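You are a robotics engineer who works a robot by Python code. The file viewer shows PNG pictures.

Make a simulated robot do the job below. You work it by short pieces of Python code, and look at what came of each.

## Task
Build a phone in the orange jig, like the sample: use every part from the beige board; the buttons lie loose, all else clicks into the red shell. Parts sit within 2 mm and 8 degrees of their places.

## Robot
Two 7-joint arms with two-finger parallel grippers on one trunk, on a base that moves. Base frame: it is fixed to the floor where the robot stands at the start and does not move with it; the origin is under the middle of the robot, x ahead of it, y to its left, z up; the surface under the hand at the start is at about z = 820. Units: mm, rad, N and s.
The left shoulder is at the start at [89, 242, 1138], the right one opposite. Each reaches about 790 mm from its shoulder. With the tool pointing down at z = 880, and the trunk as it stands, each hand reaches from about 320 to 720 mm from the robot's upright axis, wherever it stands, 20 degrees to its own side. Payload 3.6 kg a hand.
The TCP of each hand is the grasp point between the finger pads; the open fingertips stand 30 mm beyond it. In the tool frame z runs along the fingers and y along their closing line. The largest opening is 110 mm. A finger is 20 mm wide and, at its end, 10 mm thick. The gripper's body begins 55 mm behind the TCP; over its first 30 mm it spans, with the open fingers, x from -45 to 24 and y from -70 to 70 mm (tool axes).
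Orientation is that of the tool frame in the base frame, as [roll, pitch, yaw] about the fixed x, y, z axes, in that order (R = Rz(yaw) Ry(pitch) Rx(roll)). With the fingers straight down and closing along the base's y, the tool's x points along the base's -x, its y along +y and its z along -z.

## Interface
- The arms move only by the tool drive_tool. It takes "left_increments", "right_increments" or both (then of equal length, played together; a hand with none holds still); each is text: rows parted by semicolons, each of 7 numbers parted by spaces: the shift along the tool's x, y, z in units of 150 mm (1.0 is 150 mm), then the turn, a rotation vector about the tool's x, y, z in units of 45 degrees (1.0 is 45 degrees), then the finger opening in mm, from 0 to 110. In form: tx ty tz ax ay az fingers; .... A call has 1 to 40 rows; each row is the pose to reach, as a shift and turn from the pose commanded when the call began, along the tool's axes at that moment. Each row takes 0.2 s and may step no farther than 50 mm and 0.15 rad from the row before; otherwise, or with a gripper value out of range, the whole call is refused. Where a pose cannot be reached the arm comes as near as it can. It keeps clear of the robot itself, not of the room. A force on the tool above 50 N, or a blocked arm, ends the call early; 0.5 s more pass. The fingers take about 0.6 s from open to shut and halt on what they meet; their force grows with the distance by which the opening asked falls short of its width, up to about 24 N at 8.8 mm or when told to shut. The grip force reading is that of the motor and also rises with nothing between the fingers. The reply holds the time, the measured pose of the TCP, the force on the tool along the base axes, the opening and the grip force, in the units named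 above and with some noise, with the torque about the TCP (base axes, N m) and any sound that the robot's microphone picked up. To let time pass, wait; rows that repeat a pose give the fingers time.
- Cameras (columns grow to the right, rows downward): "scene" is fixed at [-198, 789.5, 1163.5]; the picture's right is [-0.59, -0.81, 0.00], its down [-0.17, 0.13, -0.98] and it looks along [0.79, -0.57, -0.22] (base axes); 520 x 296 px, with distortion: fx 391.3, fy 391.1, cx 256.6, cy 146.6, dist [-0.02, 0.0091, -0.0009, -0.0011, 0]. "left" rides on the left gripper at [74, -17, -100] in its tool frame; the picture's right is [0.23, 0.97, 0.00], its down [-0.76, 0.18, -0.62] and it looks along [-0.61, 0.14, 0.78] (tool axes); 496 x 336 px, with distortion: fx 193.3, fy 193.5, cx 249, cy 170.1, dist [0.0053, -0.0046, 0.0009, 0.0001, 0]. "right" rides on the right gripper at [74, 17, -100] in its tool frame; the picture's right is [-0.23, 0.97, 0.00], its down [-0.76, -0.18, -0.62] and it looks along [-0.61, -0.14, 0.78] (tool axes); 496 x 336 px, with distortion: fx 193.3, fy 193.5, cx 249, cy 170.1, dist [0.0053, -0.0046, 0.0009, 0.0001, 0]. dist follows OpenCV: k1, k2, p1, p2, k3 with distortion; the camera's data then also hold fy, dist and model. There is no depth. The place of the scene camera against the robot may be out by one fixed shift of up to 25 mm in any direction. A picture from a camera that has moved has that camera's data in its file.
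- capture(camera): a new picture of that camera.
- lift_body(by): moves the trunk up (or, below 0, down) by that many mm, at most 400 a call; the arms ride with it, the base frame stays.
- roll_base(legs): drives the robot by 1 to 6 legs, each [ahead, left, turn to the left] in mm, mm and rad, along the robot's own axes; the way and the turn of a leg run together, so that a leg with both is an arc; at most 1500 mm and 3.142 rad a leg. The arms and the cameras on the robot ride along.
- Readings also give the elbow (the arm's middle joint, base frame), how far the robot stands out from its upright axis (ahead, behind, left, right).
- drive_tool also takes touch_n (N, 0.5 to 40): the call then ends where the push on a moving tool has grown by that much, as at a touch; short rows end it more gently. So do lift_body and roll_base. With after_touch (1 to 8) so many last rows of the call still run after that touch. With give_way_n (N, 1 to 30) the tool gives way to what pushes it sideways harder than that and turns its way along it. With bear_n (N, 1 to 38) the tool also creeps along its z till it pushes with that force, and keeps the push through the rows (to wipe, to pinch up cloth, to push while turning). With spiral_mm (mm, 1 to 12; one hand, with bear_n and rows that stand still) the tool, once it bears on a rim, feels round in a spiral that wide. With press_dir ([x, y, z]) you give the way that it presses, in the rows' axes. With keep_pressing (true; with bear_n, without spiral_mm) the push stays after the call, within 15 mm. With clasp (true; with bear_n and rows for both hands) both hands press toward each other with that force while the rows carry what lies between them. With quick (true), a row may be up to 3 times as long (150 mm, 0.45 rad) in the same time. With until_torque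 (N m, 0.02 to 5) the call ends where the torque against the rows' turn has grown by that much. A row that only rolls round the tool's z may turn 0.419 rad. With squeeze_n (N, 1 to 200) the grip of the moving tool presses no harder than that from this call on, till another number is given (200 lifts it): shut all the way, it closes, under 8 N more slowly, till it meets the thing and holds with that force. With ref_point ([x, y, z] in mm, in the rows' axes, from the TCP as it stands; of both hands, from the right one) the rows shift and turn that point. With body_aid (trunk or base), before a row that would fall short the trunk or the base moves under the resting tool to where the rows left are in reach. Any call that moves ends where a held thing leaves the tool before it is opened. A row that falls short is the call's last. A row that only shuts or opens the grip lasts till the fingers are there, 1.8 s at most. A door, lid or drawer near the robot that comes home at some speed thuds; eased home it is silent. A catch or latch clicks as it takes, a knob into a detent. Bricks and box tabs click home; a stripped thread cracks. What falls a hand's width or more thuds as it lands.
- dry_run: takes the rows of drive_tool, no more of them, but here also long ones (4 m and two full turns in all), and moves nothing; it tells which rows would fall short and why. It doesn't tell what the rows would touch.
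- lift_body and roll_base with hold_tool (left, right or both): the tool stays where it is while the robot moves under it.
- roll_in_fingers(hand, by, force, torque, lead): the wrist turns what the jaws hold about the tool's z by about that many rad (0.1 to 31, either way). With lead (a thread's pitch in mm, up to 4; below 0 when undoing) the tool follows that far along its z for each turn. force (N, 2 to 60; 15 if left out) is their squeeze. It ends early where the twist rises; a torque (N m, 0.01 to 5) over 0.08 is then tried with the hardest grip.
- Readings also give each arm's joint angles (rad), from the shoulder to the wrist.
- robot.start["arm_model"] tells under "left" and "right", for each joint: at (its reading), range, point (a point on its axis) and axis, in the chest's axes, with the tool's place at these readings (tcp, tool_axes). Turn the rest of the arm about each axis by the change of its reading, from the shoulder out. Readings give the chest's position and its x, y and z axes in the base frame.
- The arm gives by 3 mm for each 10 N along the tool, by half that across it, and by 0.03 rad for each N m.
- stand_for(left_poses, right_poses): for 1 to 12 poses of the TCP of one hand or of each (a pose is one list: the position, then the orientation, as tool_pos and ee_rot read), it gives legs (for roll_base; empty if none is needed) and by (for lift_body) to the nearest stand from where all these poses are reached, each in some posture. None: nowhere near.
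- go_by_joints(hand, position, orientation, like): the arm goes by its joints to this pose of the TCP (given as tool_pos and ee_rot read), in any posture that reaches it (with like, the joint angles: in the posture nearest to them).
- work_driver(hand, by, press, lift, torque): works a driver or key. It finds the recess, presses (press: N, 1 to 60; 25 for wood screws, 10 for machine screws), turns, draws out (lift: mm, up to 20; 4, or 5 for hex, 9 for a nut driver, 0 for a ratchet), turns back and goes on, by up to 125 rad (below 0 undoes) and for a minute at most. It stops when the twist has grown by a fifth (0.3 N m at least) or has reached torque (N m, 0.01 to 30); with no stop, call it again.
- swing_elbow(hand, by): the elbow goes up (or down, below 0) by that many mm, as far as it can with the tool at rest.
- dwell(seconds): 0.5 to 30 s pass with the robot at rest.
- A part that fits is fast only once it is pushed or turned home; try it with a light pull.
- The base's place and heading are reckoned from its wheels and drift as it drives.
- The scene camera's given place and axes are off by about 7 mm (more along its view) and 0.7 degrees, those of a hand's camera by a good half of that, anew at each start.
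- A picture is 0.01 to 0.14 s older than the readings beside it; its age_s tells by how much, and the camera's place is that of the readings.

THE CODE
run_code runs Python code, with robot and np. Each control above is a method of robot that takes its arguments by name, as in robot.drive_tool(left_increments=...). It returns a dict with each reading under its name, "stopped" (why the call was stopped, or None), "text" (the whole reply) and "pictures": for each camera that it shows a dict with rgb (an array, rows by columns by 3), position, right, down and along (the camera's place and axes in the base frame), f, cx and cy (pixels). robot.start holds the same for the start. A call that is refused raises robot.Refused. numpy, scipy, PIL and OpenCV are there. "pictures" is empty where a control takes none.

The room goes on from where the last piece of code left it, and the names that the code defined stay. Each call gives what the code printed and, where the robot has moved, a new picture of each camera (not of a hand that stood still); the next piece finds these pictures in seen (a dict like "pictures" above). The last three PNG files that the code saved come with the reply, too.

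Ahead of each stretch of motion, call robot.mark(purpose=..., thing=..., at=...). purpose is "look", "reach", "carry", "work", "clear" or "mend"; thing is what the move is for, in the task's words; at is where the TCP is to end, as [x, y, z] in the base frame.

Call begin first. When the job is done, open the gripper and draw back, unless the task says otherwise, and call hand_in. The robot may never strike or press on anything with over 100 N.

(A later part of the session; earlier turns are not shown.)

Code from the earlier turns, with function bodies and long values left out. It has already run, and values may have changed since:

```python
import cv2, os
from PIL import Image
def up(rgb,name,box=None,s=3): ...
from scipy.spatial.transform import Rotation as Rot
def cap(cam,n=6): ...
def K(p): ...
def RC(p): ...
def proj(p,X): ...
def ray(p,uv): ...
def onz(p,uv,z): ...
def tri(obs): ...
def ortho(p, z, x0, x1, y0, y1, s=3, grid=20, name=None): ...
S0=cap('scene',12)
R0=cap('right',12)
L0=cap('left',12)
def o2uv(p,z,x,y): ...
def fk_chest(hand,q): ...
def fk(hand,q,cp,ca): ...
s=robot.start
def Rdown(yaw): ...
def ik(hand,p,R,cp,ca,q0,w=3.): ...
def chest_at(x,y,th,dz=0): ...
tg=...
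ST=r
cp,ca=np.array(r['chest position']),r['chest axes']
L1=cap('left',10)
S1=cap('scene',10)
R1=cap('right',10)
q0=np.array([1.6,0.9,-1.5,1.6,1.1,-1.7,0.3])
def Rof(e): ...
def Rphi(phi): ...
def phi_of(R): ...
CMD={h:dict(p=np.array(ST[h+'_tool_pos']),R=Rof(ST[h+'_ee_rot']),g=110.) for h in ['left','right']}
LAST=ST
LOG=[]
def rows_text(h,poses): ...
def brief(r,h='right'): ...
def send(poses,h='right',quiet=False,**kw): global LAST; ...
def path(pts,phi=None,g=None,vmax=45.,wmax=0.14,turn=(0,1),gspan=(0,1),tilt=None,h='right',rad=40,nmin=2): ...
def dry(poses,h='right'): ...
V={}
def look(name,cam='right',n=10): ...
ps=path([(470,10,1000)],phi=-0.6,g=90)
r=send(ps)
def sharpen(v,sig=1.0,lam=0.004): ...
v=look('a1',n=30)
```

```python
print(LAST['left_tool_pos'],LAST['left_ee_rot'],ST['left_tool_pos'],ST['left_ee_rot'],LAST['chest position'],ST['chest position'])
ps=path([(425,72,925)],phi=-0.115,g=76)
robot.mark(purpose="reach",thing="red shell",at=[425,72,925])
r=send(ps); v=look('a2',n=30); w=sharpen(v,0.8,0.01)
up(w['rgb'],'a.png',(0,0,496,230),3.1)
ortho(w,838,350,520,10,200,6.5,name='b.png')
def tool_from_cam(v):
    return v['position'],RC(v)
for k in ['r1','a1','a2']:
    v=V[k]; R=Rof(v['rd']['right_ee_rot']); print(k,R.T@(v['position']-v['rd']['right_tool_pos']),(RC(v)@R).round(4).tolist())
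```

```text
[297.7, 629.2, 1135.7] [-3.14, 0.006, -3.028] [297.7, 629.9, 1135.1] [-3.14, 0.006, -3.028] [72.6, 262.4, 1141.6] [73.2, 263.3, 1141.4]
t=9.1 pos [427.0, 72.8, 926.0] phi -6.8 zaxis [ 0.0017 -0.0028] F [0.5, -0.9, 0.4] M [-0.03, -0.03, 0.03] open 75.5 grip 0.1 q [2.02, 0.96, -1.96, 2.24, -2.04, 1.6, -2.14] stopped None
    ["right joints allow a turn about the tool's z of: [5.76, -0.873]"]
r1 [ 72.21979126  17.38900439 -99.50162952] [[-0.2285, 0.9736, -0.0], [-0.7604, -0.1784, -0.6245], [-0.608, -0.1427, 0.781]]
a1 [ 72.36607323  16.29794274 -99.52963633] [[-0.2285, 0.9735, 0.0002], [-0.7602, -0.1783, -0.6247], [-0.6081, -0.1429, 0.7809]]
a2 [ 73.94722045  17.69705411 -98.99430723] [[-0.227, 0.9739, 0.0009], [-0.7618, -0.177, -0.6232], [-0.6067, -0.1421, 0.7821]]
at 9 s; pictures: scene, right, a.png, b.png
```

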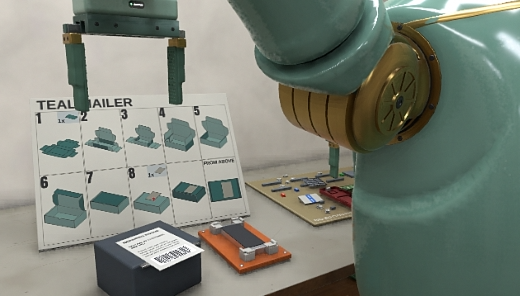

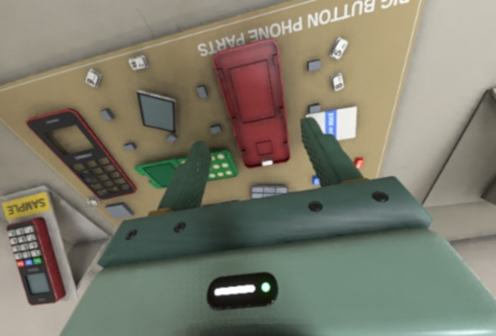

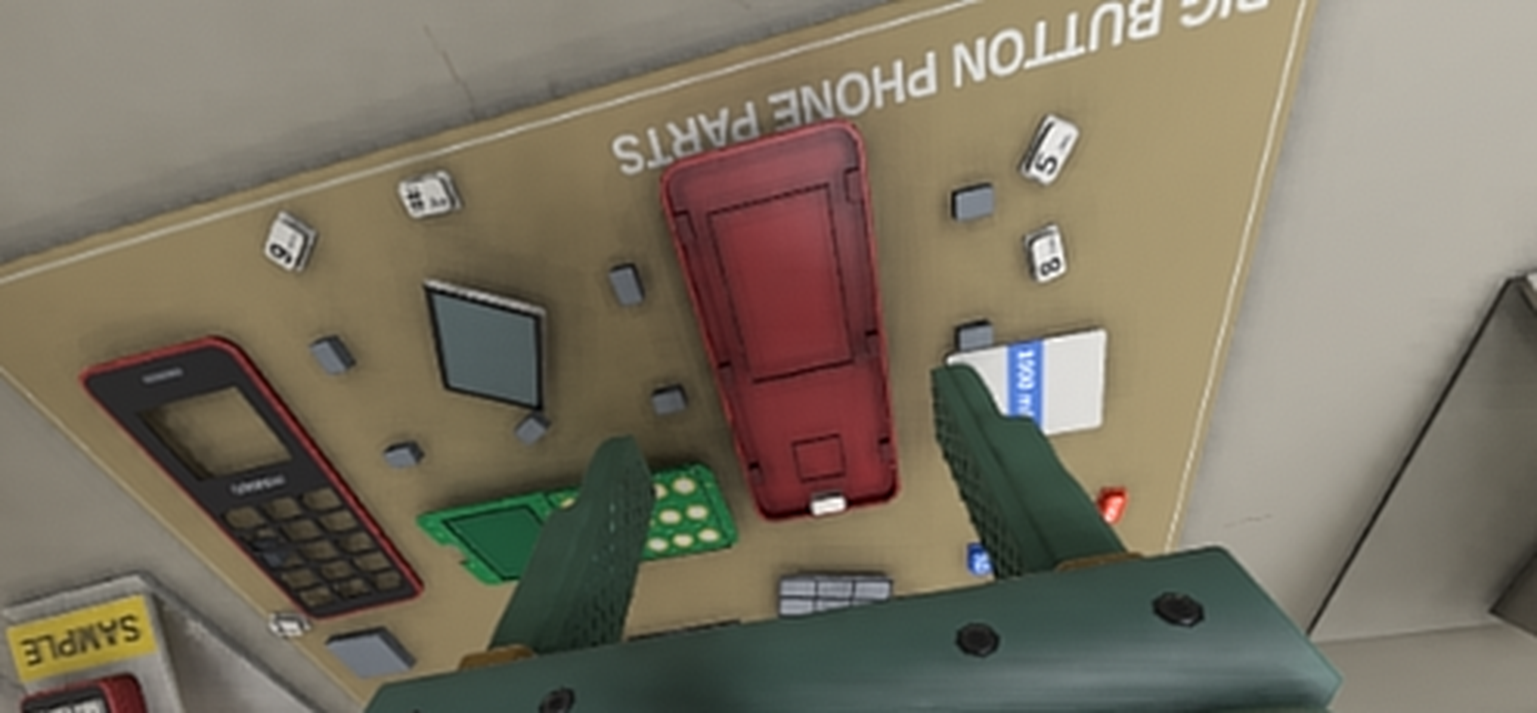

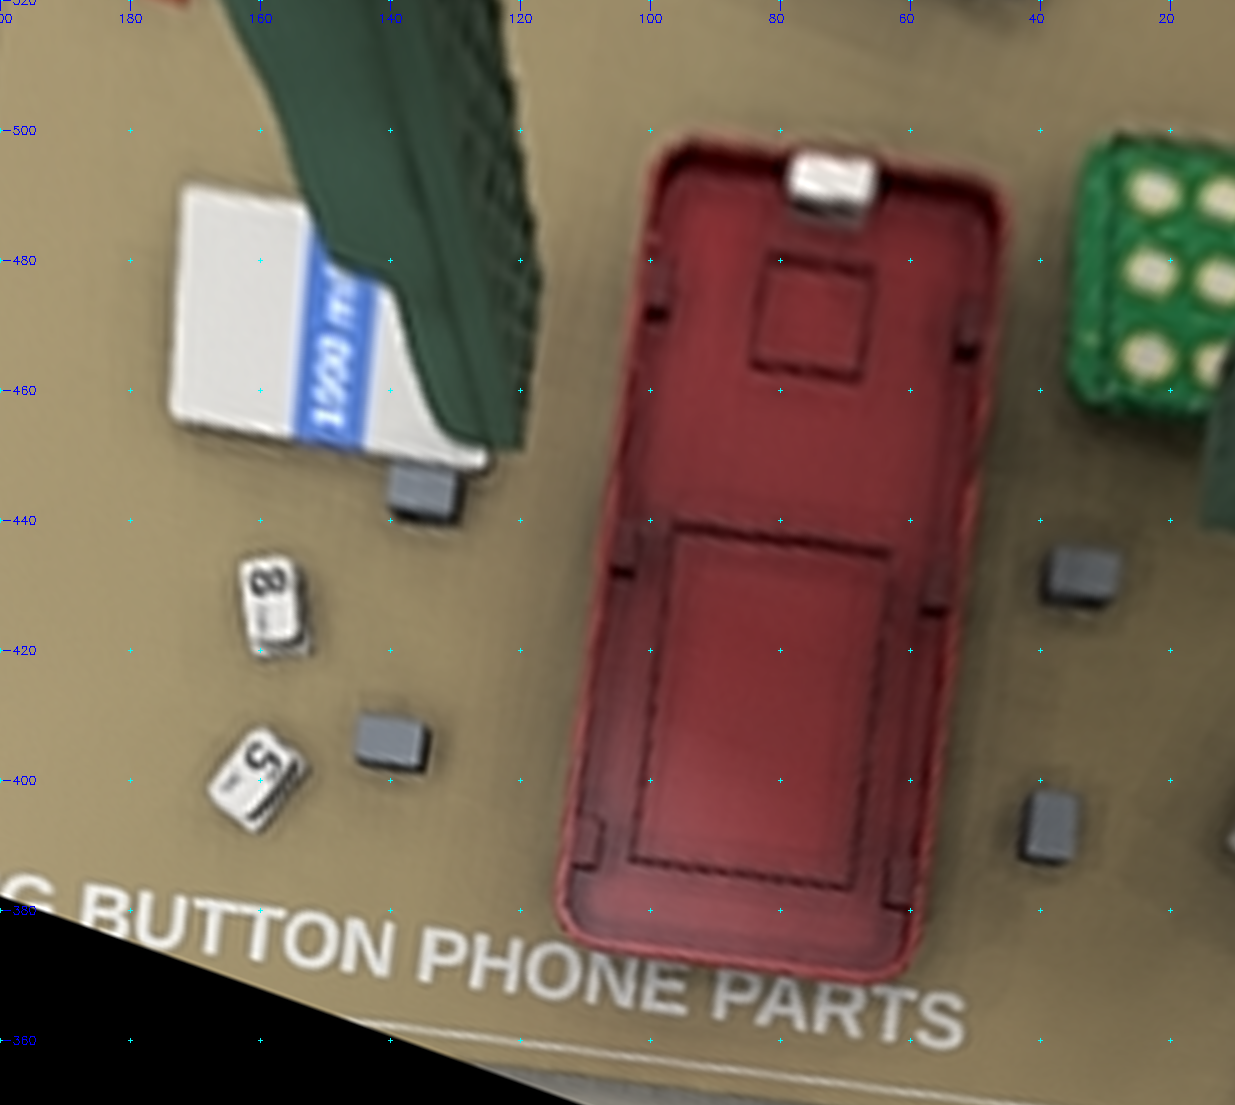

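```python
L2=cap('left',2)
print(L1['position'],L2['position'],RC(L1)-RC(L2))
print(LAST['left_tool_pos'],LAST['left_ee_rot'])
for k in ['r1','a1','a2']:
    v=V[k]; print(k,v['position'],v['rd']['right_tool_pos'],v.get('cmd',[None])[0])
print(R0['position'],s['right_tool_pos'])
print(seen['right']['position'],LAST['pictures']['right']['position'] if LAST['pictures'] else None,V['a2']['position'])
def crop(v,box,s,name,grid=10):
    x0,y0,x1,y1=box
    xs=x0+(np.arange(int((x1-x0)*s))+.5)/s; ys=y0+(np.arange(int((y1-y0)*s))+.5)/s
    X,Y=np.meshgrid(xs.astype(np.float32),ys.astype(np.float32))
    im=np.clip(cv2.remap(v['rgb'].astype(np.float32),X,Y,cv2.INTER_CUBIC),0,255).astype(np.uint8)
    if grid:
        for x in range(int(np.ceil(x0/grid)*grid),int(x1),grid):
            cv2.putText(im,str(x),(int((x-x0)*s)-12,14),0,0.4,(0,0,255),1)
            for y in range(int(np.ceil(y0/grid)*grid),int(y1),grid): cv2.drawMarker(im,(int((x-x0)*s),int((y-y0)*s)),(0,255,255),cv2.MARKER_CROSS,4,1)
        for y in range(int(np.ceil(y0/grid)*grid),int(y1),grid): cv2.putText(im,str(y),(2,int((y-y0)*s)+4),0,0.4,(0,0,255),1)
    if name: Image.fromarray(im).save(name)
    return im
def gam(v,g=0.6):
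    q=dict(v); q['rgb']=255*(np.clip(v['rgb'],0,255)/255)**g; return q
crop(gam(sharpen(R0,0.8,0.01)),(100,100,430,230),4.6,'a.png')
crop(gam(sharpen(V['a2'],0.8,0.01)),(130,100,390,230),5.8,'b.png')
up(sharpen(V['a2'],0.8,0.01)['rgb'][::-1,::-1],'c.png',(420,20,496,156),8)
```

```text
[ 226.7  604.8 1235.8] [ 226.4  604.3 1235. ] [[ 1.75969715e-04  6.34215785e-05  1.63517109e-03]
 [ 1.46723686e-03 -7.22791699e-04 -1.41604225e-03]
 [-1.72168055e-03  6.15025380e-04 -1.14147391e-03]]
[297.3, 629.3, 1135.4] [-3.14, 0.006, -3.028]
r1 [ 402.9   30.3 1242.7] [474.8, 13.3, 1142.9] None
a1 [ 419.4   63.6 1100.4] [469.6, 9.3, 1000.7] [ 470.   10. 1000.]
a2 [ 355.5   99.4 1024.8] [427.0, 72.8, 926.0] [425.  72. 925.]
[ 402.5   29.5 1244.7] [476.2, 12.1, 1145.6]
[ 355.5   99.4 1024.8] None [ 355.5   99.4 1024.8]
at 9 s; pictures: a.png, b.png, c.png
```

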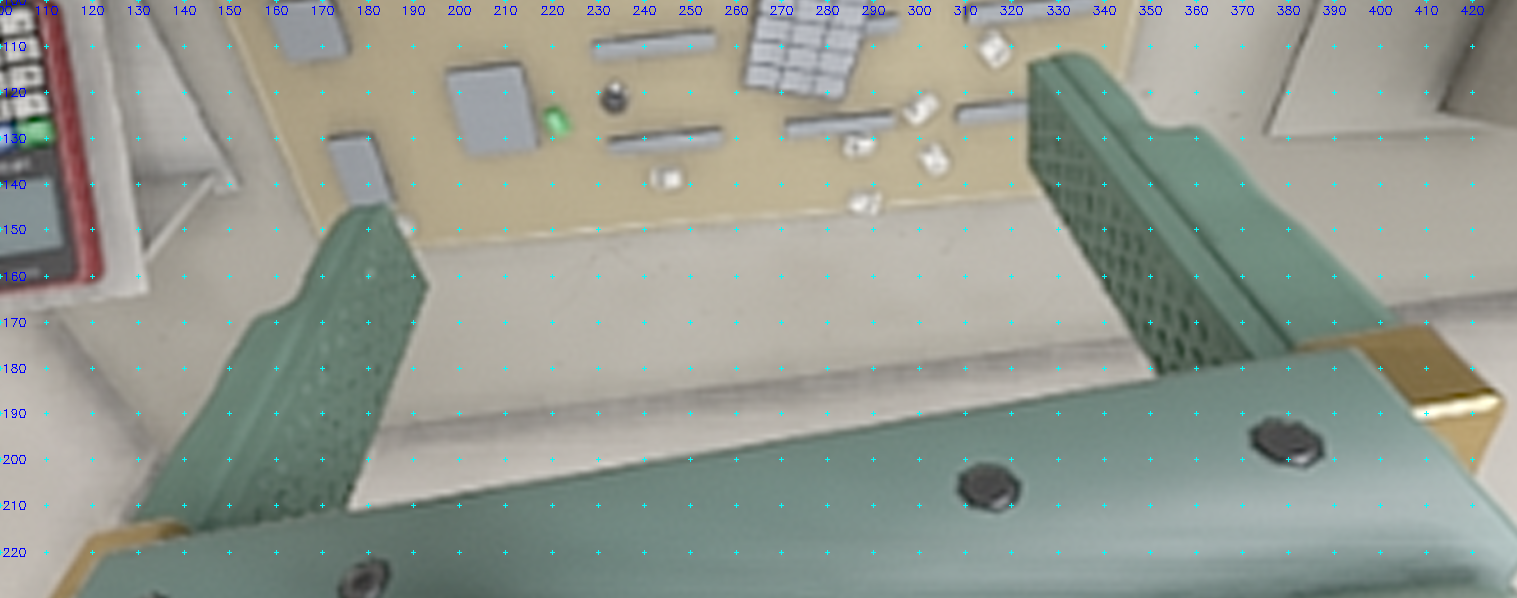

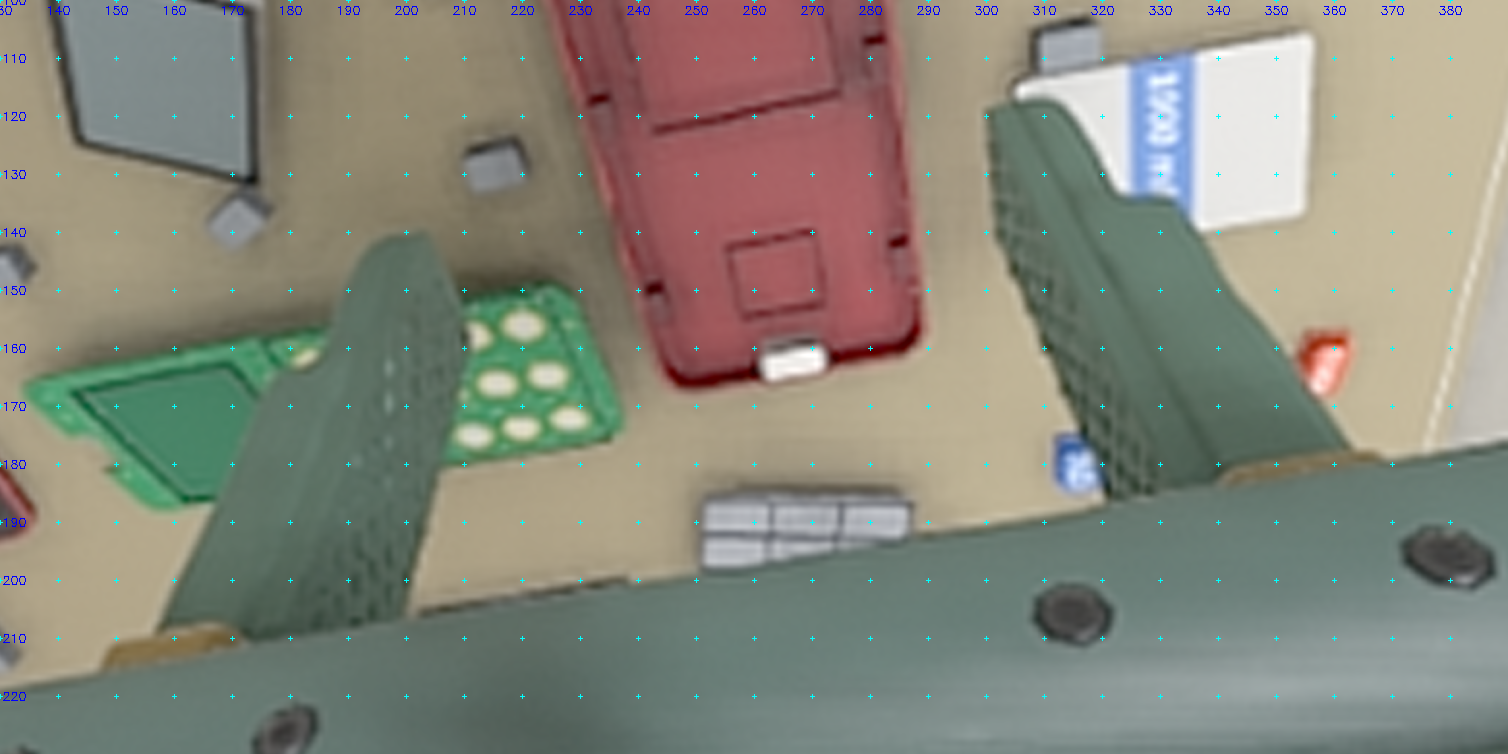

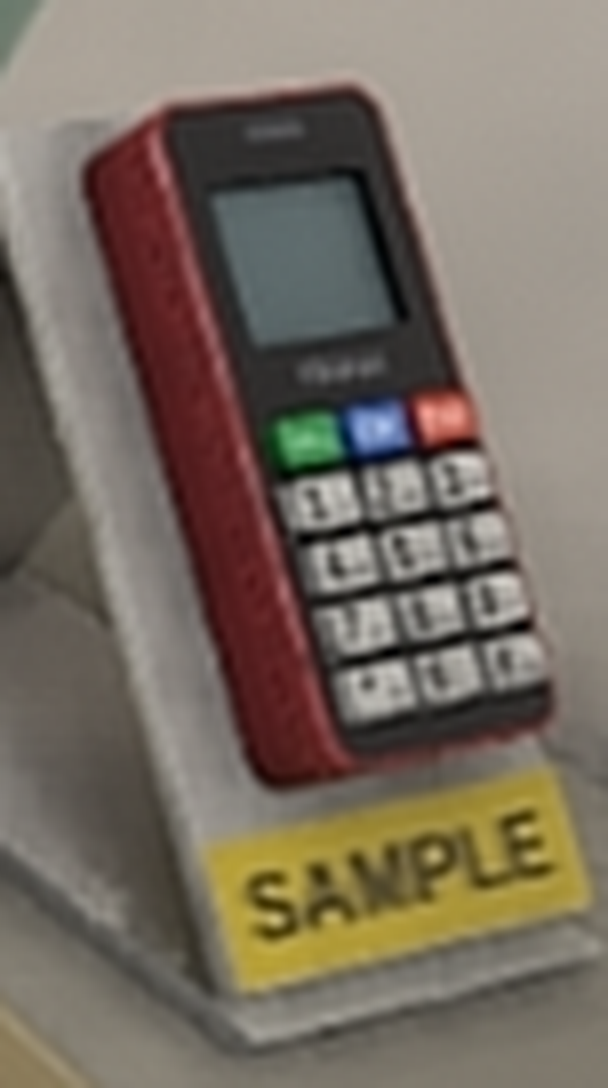

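```python
Cn=np.array([73.6,17.2,-99.6]); An=np.array([[-0.2278,0.9737,0.0],[-0.7610,-0.1780,-0.6238],[-0.6074,-0.1421,0.7816]])
u_,_,vt_=np.linalg.svd(An); An=u_@vt_
MOUNT=np.zeros(6)
def mount(m=None):
    m=MOUNT if m is None else m
    return Cn+m[:3], An@Rot.from_rotvec(m[3:]).as_matrix().T
def prior_pose(v):
    if 'p0' not in v:
        Rr=Rof(v['rd']['right_ee_rot']); Rc=RC(v).T@An
        R=Rr@Rot.from_rotvec(0.3*Rot.from_matrix(Rr.T@Rc).as_rotvec()).as_matrix()
        v['p0']=0.5*(np.array(v['rd']['right_tool_pos'])+v['position']-R@Cn); v['R0']=R; v['d']=np.zeros(6)
    return v['p0'],v['R0']
def toolpose(v,d=None):
    p,R=prior_pose(v); d=v['d'] if d is None else d
    return p+d[:3],Rot.from_rotvec(d[3:]).as_matrix()@R
def camat(v,p,R,m=None):
    c,A=mount(m); q=dict(v); q['position']=p+R@c; q['right'],q['down'],q['along']=A@R.T; return q
def cal(v,m=None,d=None):
    if isinstance(v,str): v=V[v]
    p,R=toolpose(v,d); return camat(v,p,R,m)
def toolcam(v=None,m=None): return camat(V['a2'] if v is None else v,np.zeros(3),np.eye(3),m)
def selfmask(v):
    if 'mask' in v: return v['mask']
    g=v['rd']['right_opening']/2; m=np.zeros((336,496),np.uint8); tc=toolcam()
    for sg in (1,-1):
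        for (z0,z1,t,w) in ((31.5,-55,13,12),(5,-55,20,12)):
            P=np.array([[x,sg*y,z] for x in(-w,w) for y in (g-1.5,g+t) for z in (z0,z1)])
            cv2.fillConvexPoly(m,cv2.convexHull(proj(tc,P).astype(np.int32)),1)
    cv2.fillPoly(m,[np.array([[105,217],[400,168],[432,180],[440,222],[496,290],[496,336],[50,336],[95,262]])],1)
    v['mask']=m; return m
def patch(c,X,half,s):
    n=int(2*half*s); o=(np.arange(n)-(n-1)/2)/s
    XX,YY=np.meshgrid(X[0]-o,X[1]-o,indexing='ij')
    uv=proj(c,np.stack([XX,YY,np.full_like(XX,X[2])],-1)).astype(np.float32)
    return cv2.remap(c['rgb'].astype(np.float32),uv[...,0],uv[...,1],cv2.INTER_CUBIC),uv
def visible(v,uv):
    if uv.min()<1 or uv[...,0].max()>494 or uv[...,1].max()>334: return False
    return selfmask(v)[uv[...,1].astype(int),uv[...,0].astype(int)].max()==0
def match(ref,name,X,half,srch=6,s=3):
    a,uva=patch(cal(ref),X,half,s); c=cal(name); b,uvb=patch(c,X,half+srch,s)
    k=int(srch*s)
    if not visible(V[name],uvb[k:-k,k:-k]): return None
    a=cv2.GaussianBlur(a,(0,0),2); b=cv2.GaussianBlur(b,(0,0),2)
    m=cv2.matchTemplate(b,a,cv2.TM_CCOEFF_NORMED); _,sc,_,(j,i)=cv2.minMaxLoc(m)
    if not(0<i<m.shape[0]-1 and 0<j<m.shape[1]-1): return None
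    di=0.5*(m[i-1,j]-m[i+1,j])/(m[i-1,j]-2*m[i,j]+m[i+1,j]); dj=0.5*(m[i,j-1]-m[i,j+1])/(m[i,j-1]-2*m[i,j]+m[i,j+1])
    off=np.array([-(i+di-k)/s,-(j+dj-k)/s,0]); return proj(c,X+off),sc,off
R0['rd']={k:x for k,x in s.items() if k!='pictures'}; V['r0']=R0
F={}  # name: dict(X,ref,half,obs)
def addf(n,ref,xyz,half,z=None):
    c=cal(ref); uv=proj(c,xyz); X=np.array(xyz,float) if z is None else onz(c,uv,z)
    F[n]=dict(X=X,ref=ref,half=half,obs={ref:uv})
for i,(x,y) in enumerate([(497.6,15),(491.5,-29.4),(468.6,17.6),(462,-27.6),(483.4,16.2),(477,-28.7)]): addf('dot%d'%i,'a1',(x,y,836),5.5)
for n,(x,y,h) in dict(b1=(436,26.6,8),b2=(396.5,32,8),b3=(429.5,-25.3,7),b4=(423,-77.5,8),b5=(383,-72,8),usb=(495,67.5,8),k_hash=(356,-9,9),k6=(352,-57,9),ok=(550,118.5,9),end=(539,171,9),coin=(574,-46,9),d1=(394,2,5),d2=(405.5,-43,5),d3=(374.5,-24,5),k_a=(591,131,9),k_b=(612,96,9),k_c=(641,101,9),k_d=(621,-32,9),call=(579,-77,8)).items(): addf(n,'a1',(x,y,836),h)
addf('sq','a1',(476,70,836),11); addf('corner1','a1',(674,181,836),7,z=825)
for n,(x,y,h) in dict(b6=(406,140,8),k8=(427,158,9),k5=(400,160,9)).items(): addf(n,'a2',(x,y,838),h)
FING=[(110,1,1,(323.7,114)),(110,1,-1,(323.7,135.5)),(110,-1,1,(185,144.5)),(110,-1,-1,(193.3,162)),(75.8,1,1,(300.3,118.5)),(75.8,-1,1,(203.5,140.3))]
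for g,sy,sx,uv in FING: print(proj(toolcam(),[10*sx,sy*g/2,30]).round(1),uv)
def rematch(names,views,srch=7,th=0.75,verbose=False):
    for n in names:
        f=F[n]; X=onz(cal(f['ref']),f['obs'][f['ref']],f['X'][2])
        for k in views:
            if k==f['ref']: continue
            m=match(f['ref'],k,X,f['half'],srch)
            if m is not None and m[1]>th:
                f['obs'][k]=m[0]
                if verbose: print(n,k,round(m[1],2),m[2][:2].round(1),end=' | ')
            else: f['obs'].pop(k,None)
rematch(F,['r0','r1','a1','a2'],verbose=True)
```

```text
[322.7 113.8] (323.7, 114)
[322.6 138.5] (323.7, 135.5)
[177.1 144.9] (185, 144.5)
[187.9 164.9] (193.3, 162)
[297.9 119.1] (300.3, 118.5)
[197.8 140.5] (203.5, 140.3)
dot0 r0 0.98 [ 0.8 -0.2] | dot0 r1 0.99 [-0.2 -0.4] | dot0 a2 0.99 [-4.7  5.2] | dot1 r0 1.0 [ 0.7 -1.4] | dot1 r1 0.99 [ 0.  -1.1] | dot2 r0 0.99 [-0.   1.1] | dot2 r1 0.99 [-0.8  0.9] | dot2 a2 0.99 [-1.3  3.4] | dot3 r0 0.99 [-0.2  0.4] | dot3 r1 0.99 [-0.7  0.5] | dot4 r0 0.99 [0.4 0.6] | dot4 r1 0.99 [-0.5  0.4] | dot4 a2 0.99 [-2.8  4.3] | dot5 r0 1.0 [ 0.2 -0.3] | dot5 r1 0.99 [-0.5 -0.1] | b1 r0 0.92 [-0.6  1.4] | b1 r1 0.97 [-0.9  1.3] | b1 a2 0.82 [-2.9  4. ] | b2 r0 0.88 [-1.2  1.1] | b2 r1 0.95 [-1.7  0.7] | b2 a2 0.81 [-2.3  4. ] | b3 r0 0.94 [-0.4 -0.3] | b3 r1 0.95 [-0.7 -0.4] | b3 a2 0.94 [-1.7  4.6] | b4 r0 0.85 [-1.3 -1.7] | b4 r1 0.83 [-1.4 -1.2] | b5 r0 0.86 [-2.  -1.3] | b5 r1 0.91 [-1.8 -1.4] | b5 a2 0.91 [-2.8  5.8] | usb r0 0.98 [0.1 1.7] | usb r1 0.98 [-1.3  1.3] | usb a2 0.96 [0.  2.6] | k_hash a2 0.96 [-2.1  4.7] | k6 a2 0.96 [-1.7  5.2] | ok r0 0.96 [2.1 2.2] | ok r1 0.97 [0.4 1.8] | end r0 0.95 [1.9 3.2] | end r1 0.96 [0.3 2.5] | coin r0 0.95 [ 3.2 -2.3] | coin r1 0.97 [ 2.4 -1.7] | d1 r0 0.95 [-1.2  0.7] |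 d1 r1 0.96 [-1.5  0.6] | d2 r0 0.99 [-1.3 -0.8] | d2 r1 0.99 [-1.6 -1.1] | d2 a2 0.99 [-3.1  5.7] | d3 a2 0.96 [0.2 2.5] | k_a r0 0.95 [2.7 1.7] | k_a r1 0.94 [0.6 1.6] | k_b r0 0.96 [3.5 1.1] | k_b r1 0.96 [1.  1.3] | k_c r0 0.95 [3.9 1. ] | k_c r1 0.95 [1.9 1.2] | k_d r0 0.96 [ 3.3 -1.4] | k_d r1 0.93 [ 1.6 -0.4] | call r0 0.86 [ 3.2 -2.4] | call r1 0.83 [ 2.  -1.6] | sq r0 0.89 [0.4 2.1] | sq r1 0.9 [-0.8  1. ] | sq a2 0.91 [-2.6  3.5] | k8 r0 0.88 [ 3.3 -0.2] | k8 r1 0.92 [ 2.2 -1.1] |
at 9 s; pictures: none, as the robot has not moved
```

```python
from scipy.sparse import lil_matrix
FG=np.array([10.,30.,0.,0.])  # half width, tip z, opening offset, x offset
def BA(views=None,fw=1.,verbose=True,loose=('r0',),fgs=(0.5,0.6,0.5,0.3)):
    global MOUNT,FG
    views=[k for k in (views or V) if any(k in f['obs'] for f in F.values())]
    names=[n for n,f in F.items() if sum(k in views for k in f['obs'])>=2]
    for k in views: prior_pose(V[k])
    nv=len(views); x0=np.r_[MOUNT,FG,np.concatenate([V[k]['d'] for k in views]),np.concatenate([F[n]['X'] for n in names])]
    idx={k:[i for i,n in enumerate(names) if k in F[n]['obs']] for k in views}
    ob={k:np.array([F[names[i]]['obs'][k] for i in idx[k]]).reshape(-1,2) for k in views}
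    sg={k:np.array([F[names[i]].get('sig',0.3) for i in idx[k]]) for k in views}
    def res(x):
        m=x[:6]; fg=x[6:10]; D=x[10:10+6*nv].reshape(-1,6); X=x[10+6*nv:].reshape(-1,3)
        out=[m/np.r_[3,3,3,.006,.006,.006],(fg-[10,30,0,0])/fgs]
        tc=toolcam(m=m)
        out.append(fw*np.concatenate([proj(tc,[fg[0]*sx+fg[3],sy*(g/2+fg[2]),fg[1]])-uv for g,sy,sx,uv in FING])/0.6)
        for j,k in enumerate(views):
            out.append(D[j]/(np.r_[5,5,.5,.001,.001,.01] if k in loose else np.r_[.3,.3,.3,.0008,.0008,.0008]))
            e=(proj(cal(k,m,D[j]),X[idx[k]])-ob[k])/sg[k][:,None]
            out.append((np.sign(e)*np.sqrt(2*1.5**2*(np.sqrt(1+(e/1.5)**2)-1))).ravel())
        return np.concatenate(out)
    n0=10+2*len(FING); Sp=lil_matrix((len(res(x0)),len(x0)),dtype=int); Sp[:n0,:10]=1; r_=n0
    for j,k in enumerate(views):
        Sp[r_:r_+6,10+6*j:16+6*j]=1; r_+=6
        for i in idx[k]:
            Sp[r_:r_+2,:6]=1; Sp[r_:r_+2,10+6*j:16+6*j]=1; Sp[r_:r_+2,10+6*nv+3*i:13+6*nv+3*i]=1; r_+=2
    from scipy.optimize._numdiff import approx_derivative,group_columns
    grp=group_columns(Sp); x=x0.copy()
    for it in range(12):
        J=approx_derivative(res,x,method='2-point',abs_step=1e-6,sparsity=(Sp,grp)).toarray(); e=res(x); H=J.T@J+1e-6*np.eye(len(x))
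        dx=-np.linalg.solve(H,J.T@e); x=x+dx
        if np.abs(dx).max()<2e-3: break
    C=np.linalg.inv(H); MOUNT=x[:6]; FG=x[6:10]
    for j,k in enumerate(views): V[k]['d']=x[10+6*j:16+6*j]
    for i,n in enumerate(names): F[n]['X']=x[10+6*nv+3*i:13+6*nv+3*i]; F[n]['sd']=np.sqrt(np.diag(C)[10+6*nv+3*i:13+6*nv+3*i])
    print('mount',MOUNT[:3].round(2),MOUNT[3:].round(4),'sd',np.sqrt(np.diag(C)[:6]).round(4),'FG',FG.round(2),'rms',np.sqrt(np.mean(res(x)**2)).round(2))
    if verbose:
        print('finger res',(res(x)[10:n0]*0.6/max(fw,1e-9)).round(1))
        for k in views: print(k,len(idx[k]),V[k]['d'][:3].round(2),V[k]['d'][3:].round(4),'rms px',np.sqrt(np.mean((proj(cal(k),[F[names[i]]['X'] for i in idx[k]])-ob[k])**2)).round(2))
def showF(names=None):
    for n in names or F: print(n,F[n]['X'].round(1),F[n].get('sd',np.zeros(3)).round(1),list(F[n]['obs']))
BA(fw=1e-3); BA(fw=1)
rematch(F,['r0','r1','a1','a2'],srch=4); BA(); showF()
```

```text
mount [ 3.8  -2.38  0.  ] [-0.0032 -0.0021  0.0045] sd [1.2590e+00 1.1689e+00 2.9991e+00 2.6000e-03 2.7000e-03 5.3000e-03] FG [10. 30. -0.  0.] rms 0.35
finger res [ 2.2  3.4  1.9  6.  -3.   4.  -0.9  5.9  1.1  4.2 -1.1  3.8]
r1 24 [0.09 0.   0.22] [ 0.0001 -0.0003 -0.0002] rms px 0.1
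a1 26 [0.   0.08 0.19] [0.0001 0.     0.0003] rms px 0.08
a2 14 [-0.09 -0.08 -0.12] [-0.      0.     -0.0002] rms px 0.11
r0 24 [-0.31 -0.15 -0.81] [-0.0001  0.0002  0.0035] rms px 0.11
mount [ 3.08 -2.46 -6.13] [-0.0029 -0.0013  0.0063] sd [0.7687 0.5702 1.13   0.0023 0.0023 0.0034] FG [ 9.27 30.25  0.16  0.06] rms 0.41
finger res [ 0.1 -0.3  0.   0.2 -0.7 -0.1  0.3  0.3 -0.2  0.4  0.5 -0.2]
r1 24 [ 0.05 -0.04  0.21] [-0.     -0.0002 -0.0002] rms px 0.1
a1 26 [0.07 0.16 0.19] [ 0.0001 -0.0001  0.0003] rms px 0.08
a2 14 [-0.13 -0.12 -0.11] [-0.      0.0001 -0.0002] rms px 0.1
r0 24 [-0.36 -0.22 -0.82] [-0.0001  0.0002  0.0035] rms px 0.11
mount [ 3.11 -2.45 -6.13] [-0.0028 -0.0015  0.0064] sd [0.769  0.5703 1.1299 0.0023 0.0023 0.0034] FG [ 9.28 30.25  0.17  0.06] rms 0.41
finger res [ 0.1 -0.3  0.   0.2 -0.7 -0.1  0.3  0.3 -0.2  0.4  0.5 -0.2]
r1 24 [ 0.05 -0.04  0.2 ] [-0.     -0.0002 -0.0002] rms px 0.1
a1 26 [0.09 0.15 0.21] [ 0.0001 -0.0001  0.0003] rms px 0.08
a2 14 [-0.14 -0.12 -0.11] [-0.      0.0001 -0.0002] rms px 0.1
r0 23 [-0.37 -0.23 -0.82] [-0.0001  0.0002  0.0033] rms px 0.11
dot0 [498.1  12.4 829.6] [0.8 0.6 1.7] ['a1', 'r0', 'r1', 'a2']
dot1 [492.  -34.8 827.5] [1.  1.  3.4] ['a1', 'r0', 'r1']
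dot2 [466.2  16.7 837.5] [0.7 0.6 1.6] ['a1', 'r0', 'r1', 'a2']
dot3 [459.5 -29.9 835.6] [0.8 0.9 3.2] ['a1', 'r0', 'r1']
dot4 [482.2  14.6 833.9] [0.7 0.6 1.7] ['a1', 'r0', 'r1', 'a2']
dot5 [475.5 -32.1 832.7] [0.9 1.  3.3] ['a1', 'r0', 'r1']
b1 [433.1  25.7 833.8] [0.6 0.5 1.7] ['a1', 'r0', 'r1', 'a2']
b2 [392.4  31.5 833.9] [0.6 0.5 1.7] ['a1', 'r0', 'r1', 'a2']
b3 [426.6 -28.1 833.8] [0.6 0.6 1.6] ['a1', 'r0', 'r1', 'a2']
b4 [419.1 -83.7 829.9] [0.7 1.1 2.8] ['a1', 'r0', 'r1']
b5 [377.4 -77.5 830.7] [0.7 0.7 1.5] ['a1', 'r0', 'r1', 'a2']
usb [492.2  67.3 841.4] [0.8 0.5 1.7] ['a1', 'r0', 'r1', 'a2']
k_hash [349.9 -11.2 831.8] [0.6 0.8 1.8] ['a1', 'a2']
k6 [345.9 -60.4 832.9] [0.7 1.  1.8] ['a1', 'a2']
ok [552.9 120.4 831.5] [2.3 1.2 5. ] ['a1', 'r0', 'r1']
end [542.4 175.8 830. ] [2.4 2.2 5.5] ['a1', 'r0', 'r1']
coin [580.4 -53.6 825.6] [1.7 1.3 3.4] ['a1', 'r0', 'r1']
d1 [3.898e+02 7.000e-01 8.345e+02] [0.6 0.7 3.1] ['a1', 'r0', 'r1']
d2 [401.1 -47.5 830.3] [0.6 0.7 1.6] ['a1', 'r0', 'r1', 'a2']
d3 [370.8 -23.6 841.2] [0.6 0.8 1.7] ['a1', 'a2']
k_a [594.3 132.5 833.8] [3.  1.5 5. ] ['a1', 'r1']
k_b [617.5  96.5 831.5] [2.6 1.  4. ] ['a1', 'r0', 'r1']
k_c [648.8 101.6 830.4] [2.7 1.1 3.8] ['a1', 'r0', 'r1']
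k_d [626.5 -37.3 830.8] [2.1 1.3 3.4] ['a1', 'r0', 'r1']
call [584.1 -85.1 828.3] [1.7 1.5 3.3] ['a1', 'r0', 'r1']
sq [474.6  70.2 834.9] [0.7 0.5 1.7] ['a1', 'r0', 'r1', 'a2']
corner1 [684.6 185.9 825. ] [0. 0. 0.] ['a1']
b6 [406. 140. 838.] [0. 0. 0.] ['a2']
k8 [428.4 159.3 833.3] [0.9 0.7 2.1] ['a2', 'r0', 'r1']
k5 [400. 160. 838.] [0. 0. 0.] ['a2']
at 9 s; pictures: none, as the robot has not moved
```

```python
def cal(v,m=None,d=None):
    if isinstance(v,str): v=V[v]
    if v['cam']!='right':
        d=v['d'] if d is None else d; q=dict(v); q['position']=v['position']+d[:3]
        q['right'],q['down'],q['along']=RC(v)@Rot.from_rotvec(d[3:]).as_matrix().T; return q
    p,R=toolpose(v,d); return camat(v,p,R,m)
for k,v in dict(L0=L0,L1=L1,S0=S0).items(): v['d']=np.zeros(6); v['p0']=v['R0']=None; V[k]=v
m=np.zeros((336,496),np.uint8); cv2.fillPoly(m,[np.array([[176,112],[160,110],[143,130],[128,132],[86,176],[30,228],[0,336],[496,336],[440,280],[400,228],[365,175],[332,145],[320,145],[310,165],[334,222],[146,194],[177,137]])],1)
L0['mask']=m; L1['mask']=m; S0['mask']=np.zeros((400,600),np.uint8)
import inspect
def BA(views=None,fw=1.,verbose=True,fgs=(0.5,0.6,0.5,0.3)):
    global MOUNT,FG
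    views=[k for k in (views or V) if any(k in f['obs'] for f in F.values())]
    names=[n for n,f in F.items() if sum(k in views for k in f['obs'])>=2]
    for k in views: prior_pose(V[k])
    nv=len(views); x0=np.r_[MOUNT,FG,np.concatenate([V[k]['d'] for k in views]),np.concatenate([F[n]['X'] for n in names])]
    idx={k:[i for i,n in enumerate(names) if k in F[n]['obs']] for k in views}
    ob={k:np.array([F[names[i]]['obs'][k] for i in idx[k]]).reshape(-1,2) for k in views}
    sg={k:np.array([F[names[i]].get('sig',0.25) for i in idx[k]]) for k in views}
    def pri(k):
        if k=='r0': return np.r_[5,5,.5,.001,.001,.01]
        if k[0]=='L': return np.r_[6,6,6,.008,.008,.01]
        if k[0]=='S': return np.r_[18,18,18,.012,.012,.012]
        return np.r_[.3,.3,.3,.0008,.0008,.0008]
    def res(x):
        m=x[:6]; fg=x[6:10]; D=x[10:10+6*nv].reshape(-1,6); X=x[10+6*nv:].reshape(-1,3)
        out=[m/np.r_[4,4,5,.006,.006,.006],(fg-[10,30,0,0])/fgs]
        tc=toolcam(m=m)
        out.append(fw*np.concatenate([proj(tc,[fg[0]*sx+fg[3],sy*(g/2+fg[2]),fg[1]])-uv for g,sy,sx,uv in FING])/0.6)
        for j,k in enumerate(views):
            out.append(D[j]/pri(k))
            if not idx[k]: continue
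            e=(proj(cal(k,m,D[j]),X[idx[k]])-ob[k])/sg[k][:,None]
            out.append((np.sign(e)*np.sqrt(2*1.5**2*(np.sqrt(1+(e/1.5)**2)-1))).ravel())
        return np.concatenate(out)
    n0=10+2*len(FING); Sp=lil_matrix((len(res(x0)),len(x0)),dtype=int); Sp[:n0,:10]=1; r_=n0
    for j,k in enumerate(views):
        Sp[r_:r_+6,10+6*j:16+6*j]=1; r_+=6
        for i in idx[k]:
            Sp[r_:r_+2,:6]=1; Sp[r_:r_+2,10+6*j:16+6*j]=1; Sp[r_:r_+2,10+6*nv+3*i:13+6*nv+3*i]=1; r_+=2
    from scipy.optimize._numdiff import approx_derivative,group_columns
    grp=group_columns(Sp); x=x0.copy()
    for it in range(15):
        J=approx_derivative(res,x,method='2-point',abs_step=1e-6,sparsity=(Sp,grp)).toarray(); e=res(x); H=J.T@J+1e-6*np.eye(len(x))
        dx=-np.linalg.solve(H,J.T@e); x=x+dx*(1 if it<3 else 0.7)
        if np.abs(dx).max()<5e-3: break
    C=np.linalg.inv(H); MOUNT=x[:6]; FG=x[6:10]
    for j,k in enumerate(views): V[k]['d']=x[10+6*j:16+6*j]
    for i,n in enumerate(names): F[n]['X']=x[10+6*nv+3*i:13+6*nv+3*i]; F[n]['sd']=np.sqrt(np.diag(C)[10+6*nv+3*i:13+6*nv+3*i])
    print('mount',MOUNT[:3].round(2),MOUNT[3:].round(4),'sd',np.sqrt(np.diag(C)[:6]).round(4),'FG',FG.round(2),'rms',np.sqrt(np.mean(res(x)**2)).round(2))
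    if verbose:
        print('finger res',(res(x)[10:n0]*0.6/max(fw,1e-9)).round(1))
        for k in views:
            if idx[k]: print(k,len(idx[k]),V[k]['d'][:3].round(2),V[k]['d'][3:].round(4),'rms px',np.sqrt(np.mean((proj(cal(k),[F[names[i]]['X'] for i in idx[k]])-ob[k])**2)).round(2))
np.set_printoptions(suppress=True,linewidth=200)
rematch(F,['L0'],srch=8,th=0.85,verbose=True); print()
BA(verbose=False); rematch(F,['L0'],srch=3,th=0.8); BA()
def multi(ks,z,x0,x1,y0,y1,s,name,grid=10,sh=True,g=1,cols=None):
    ims=[ortho(gam(sharpen(cal(k),0.8,0.01) if sh and V[k]['cam']=='right' else cal(k),g),z,x0,x1,y0,y1,s,grid) for k in ks]
    cols=cols or len(ims)
    while len(ims)%cols: ims.append(ims[0]*0)
    Image.fromarray(np.vstack([np.hstack(ims[i:i+cols]) for i in range(0,len(ims),cols)])).save(name)
multi(['a2','a1','L0'],840,355,510,35,120,6,'a.png',g=0.7)
```

```text
dot0 L0 0.97 [ 3.2 -3.2] | dot1 L0 0.98 [ 3.8 -5.1] | dot2 L0 0.98 [ 2.5 -2.8] | dot3 L0 0.99 [ 3.4 -4.7] | dot4 L0 0.98 [ 2.9 -2.6] | b3 L0 0.9 [ 2.2 -2.7] | usb L0 0.94 [ 2.8 -1.6] | k_hash L0 0.92 [ 0.4 -2.7] | coin L0 0.97 [ 6.  -5.9] | d2 L0 0.98 [ 0.9 -3.8] | d3 L0 0.95 [ 1.  -2.6] | k_d L0 0.96 [ 5.9 -4.8] | call L0 0.9 [ 5.8 -7.1] | sq L0 0.92 [ 2.6 -1.9] | k8 L0 0.88 [1.5 0.4] | k5 L0 0.89 [0.3 4.3] | 
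mount [ 3.68 -2.47 -7.01] [-0.0033 -0.0025  0.0058] sd [0.7526 0.5341 1.1593 0.0022 0.0021 0.0032] FG [ 9.32 30.08  0.41  0.05] rms 0.44
mount [ 3.68 -2.47 -7.01] [-0.0032 -0.0026  0.0058] sd [0.7525 0.534  1.1591 0.0022 0.0021 0.0032] FG [ 9.32 30.08  0.41  0.05] rms 0.43
finger res [-0.  -0.3 -0.1  0.2 -0.7 -0.1  0.3  0.3 -0.1  0.4  0.5 -0.2]
r1 24 [ 0.03 -0.04  0.24] [ 0.     -0.0001 -0.0003] rms px 0.1
a1 26 [0.08 0.11 0.31] [ 0.     -0.0001  0.0003] rms px 0.09
a2 15 [-0.1  -0.05 -0.19] [-0.      0.     -0.0001] rms px 0.1
r0 23 [-0.37 -0.24 -0.98] [-0.      0.0003  0.0033] rms px 0.11
L0 17 [ 1.52 -4.33 -2.25] [0.006  0.0044 0.0019] rms px 0.09
at 9 s; pictures: a.png
```

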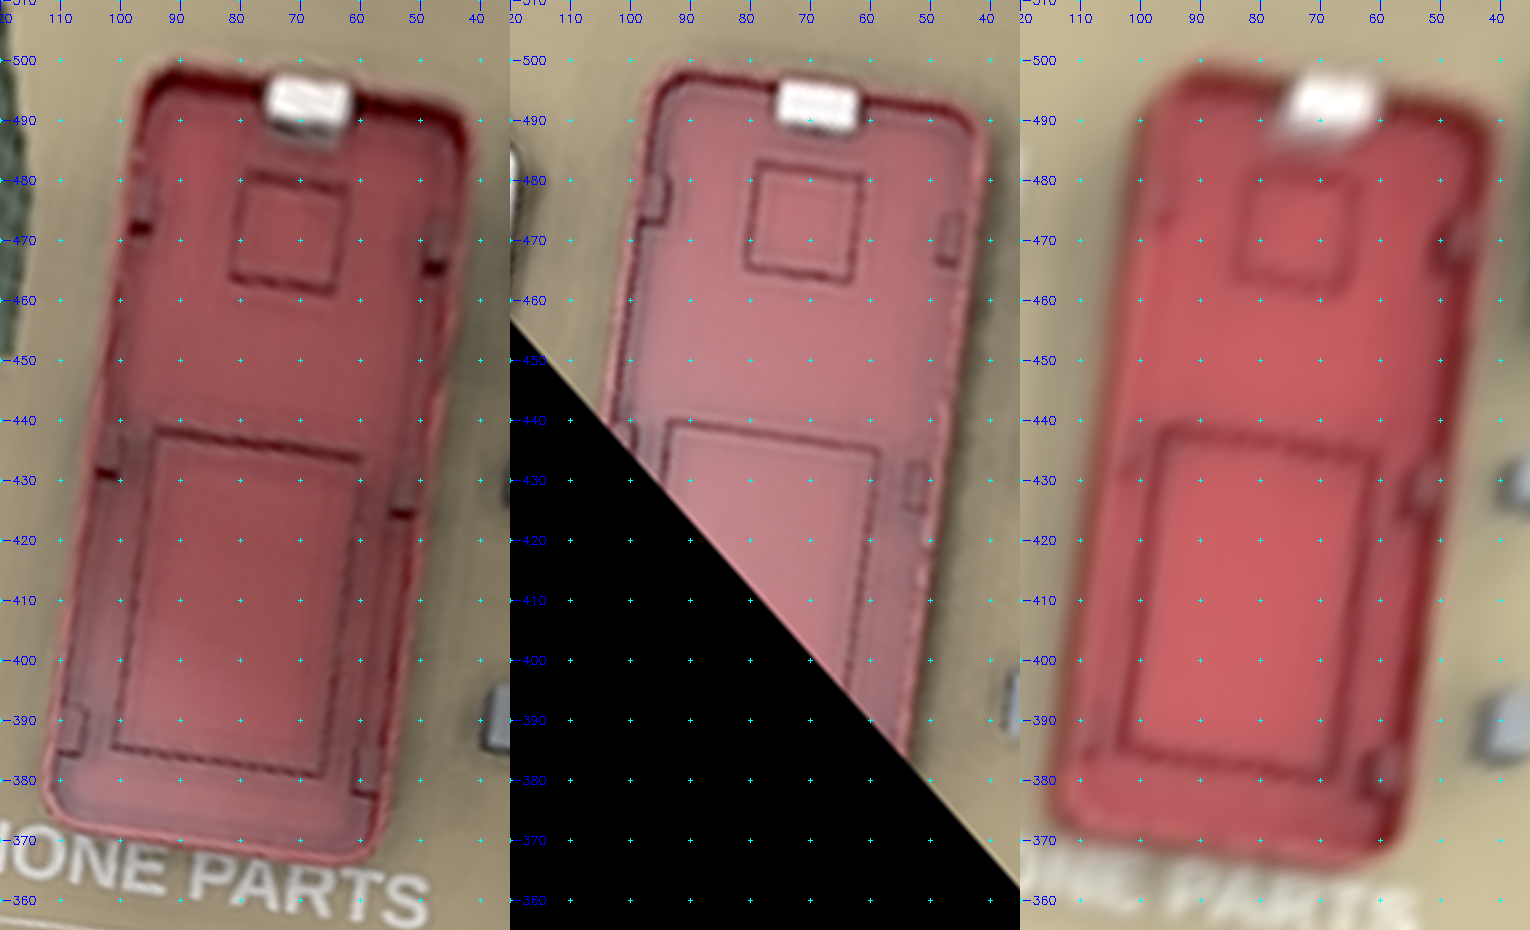

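```python
for n,(x,y,h) in dict(bp1=(438.5,94,4),bp2=(433.7,59.5,4),bp3=(385.5,101,4),bp4=(380.5,66.5,4)).items(): addf(n,'a2',(x,y,840),h,z=834)
def addpx(n,ref,uv,half,z): addf(n,ref,onz(cal(ref),uv,z),half)
addpx('t1','a2',(308,26),8,826); addpx('t2','a2',(350,17),8,826); addpx('t3','a2',(207,48),6,826); addpx('t4','a2',(385,9),6,826)
rematch([n for n in F if len(F[n]['obs'])<2 or n in('k5','k8','b6')],['r0','r1','a1','a2','L0'],srch=5,th=0.7,verbose=True); print()
BA(verbose=False); showF()
```

```text
k8 r0 0.9 [-0.2 -0.2] | k8 r1 0.93 [-0.1 -0.3] | k8 L0 0.88 [-0.2 -0. ] | k5 L0 0.9 [-0.3  0. ] | bp1 r0 0.86 [-0.9  0.6] | bp1 r1 0.92 [-1.   0.2] | bp1 a1 0.92 [-0.6 -0. ] | bp1 L0 0.9 [ 0.  -2.2] | bp2 r0 0.85 [-1.1  0.4] | bp2 r1 0.83 [-1.2 -0.7] | bp2 a1 0.81 [-1.  -0.9] | bp2 L0 0.79 [ 0.1 -2.3] | bp3 L0 0.91 [ 0.3 -1.4] | bp4 L0 0.96 [ 0.1 -0.3] | t1 L0 0.94 [ 0.3 -0.5] | t2 L0 0.92 [ 0.3 -0.9] | t3 L0 0.85 [ 0.2 -0.6] | 
mount [ 3.8  -2.57 -7.11] [-0.0038 -0.0027  0.0056] sd [0.7475 0.5263 1.1566 0.0021 0.0021 0.0032] FG [ 9.33 30.08  0.44  0.07] rms 0.46
dot0 [497.9  12.6 830.6] [0.7 0.6 1.5] ['a1', 'r0', 'r1', 'a2', 'L0']
dot1 [491.5 -34.2 830.1] [0.7 0.7 1.7] ['a1', 'r0', 'r1', 'L0']
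dot2 [466.   16.9 838.3] [0.6 0.5 1.5] ['a1', 'r0', 'r1', 'a2', 'L0']
dot3 [459.2 -29.3 838. ] [0.6 0.6 1.6] ['a1', 'r0', 'r1', 'L0']
dot4 [482.1  14.8 834.5] [0.6 0.5 1.5] ['a1', 'r0', 'r1', 'a2', 'L0']
dot5 [475.3 -31.7 834.2] [0.7 0.7 1.6] ['a1', 'r0', 'r1', 'L0']
b1 [432.9  25.9 834.5] [0.6 0.5 1.6] ['a1', 'r0', 'r1', 'a2']
b2 [392.1  31.6 834.7] [0.6 0.5 1.6] ['a1', 'r0', 'r1', 'a2']
b3 [426.5 -28.  834. ] [0.6 0.6 1.5] ['a1', 'r0', 'r1', 'a2', 'L0']
b4 [418.9 -83.4 831.2] [0.7 1.  2.4] ['a1', 'r0', 'r1']
b5 [377.2 -77.3 831.5] [0.7 0.7 1.5] ['a1', 'r0', 'r1', 'a2']
usb [492.2  67.6 841.8] [0.7 0.5 1.5] ['a1', 'r0', 'r1', 'a2', 'L0']
k_hash [349.6 -11.1 832.6] [0.6 0.6 1.5] ['a1', 'a2', 'L0']
k6 [345.6 -60.3 833.6] [0.7 0.9 1.7] ['a1', 'a2']
ok [552.7 120.8 832.5] [1.9 1.1 4.2] ['a1', 'r0', 'r1']
end [542.1 176.2 831.2] [2.  1.8 4.6] ['a1', 'r0', 'r1']
coin [579.7 -52.9 828.1] [1.  0.9 1.9] ['a1', 'r0', 'r1', 'L0']
d1 [389.6   0.9 835.6] [0.6 0.6 2.7] ['a1', 'r0', 'r1']
d2 [400.8 -47.4 831.1] [0.6 0.6 1.5] ['a1', 'r0', 'r1', 'a2', 'L0']
d3 [370.5 -23.5 841.8] [0.6 0.7 1.5] ['a1', 'a2', 'L0']
k_a [594.2 133.  834.9] [2.5 1.3 4.2] ['a1', 'r1']
k_b [617.2  96.9 832.9] [2.2 0.9 3.4] ['a1', 'r0', 'r1']
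k_c [648.4 102.  831.9] [2.3 1.  3.2] ['a1', 'r0', 'r1']
k_d [626.4 -36.9 832. ] [1.2 1.  2. ] ['a1', 'r0', 'r1', 'L0']
call [582.8 -84.1 831.6] [1.  1.1 2. ] ['a1', 'r0', 'r1', 'L0']
sq [474.4  70.4 835.8] [0.7 0.5 1.5] ['a1', 'r0', 'r1', 'a2', 'L0']
corner1 [684.6 185.9 825. ] [0. 0. 0.] ['a1']
b6 [406. 140. 838.] [0. 0. 0.] ['a2']
k8 [428.3 159.8 833.3] [0.8 0.5 1.6] ['a2', 'r0', 'r1', 'L0']
k5 [399.8 162.3 832.6] [0.8 0.6 1.6] ['a2', 'L0']
bp1 [440.   93.8 836.8] [0.6 0.5 1.5] ['a2', 'r0', 'r1', 'a1', 'L0']
bp2 [435.   58.  836.5] [0.6 0.5 1.5] ['a2', 'r0', 'r1', 'a1', 'L0']
bp3 [386.1 101.1 836.1] [0.6 0.5 1.7] ['a2', 'L0']
bp4 [381.3  65.6 834.3] [0.6 0.5 1.8] ['a2', 'L0']
t1 [376.3 141.9 826.5] [0.7 0.5 1.6] ['a2', 'L0']
t2 [382.3 175.7 826.9] [0.8 0.6 1.6] ['a2', 'L0']
t3 [360.6  53.6 827. ] [0.6 0.6 1.8] ['a2', 'L0']
t4 [386.9 203.2 826. ] [0. 0. 0.] ['a2']
at 9 s; pictures: none, as the robot has not moved
```

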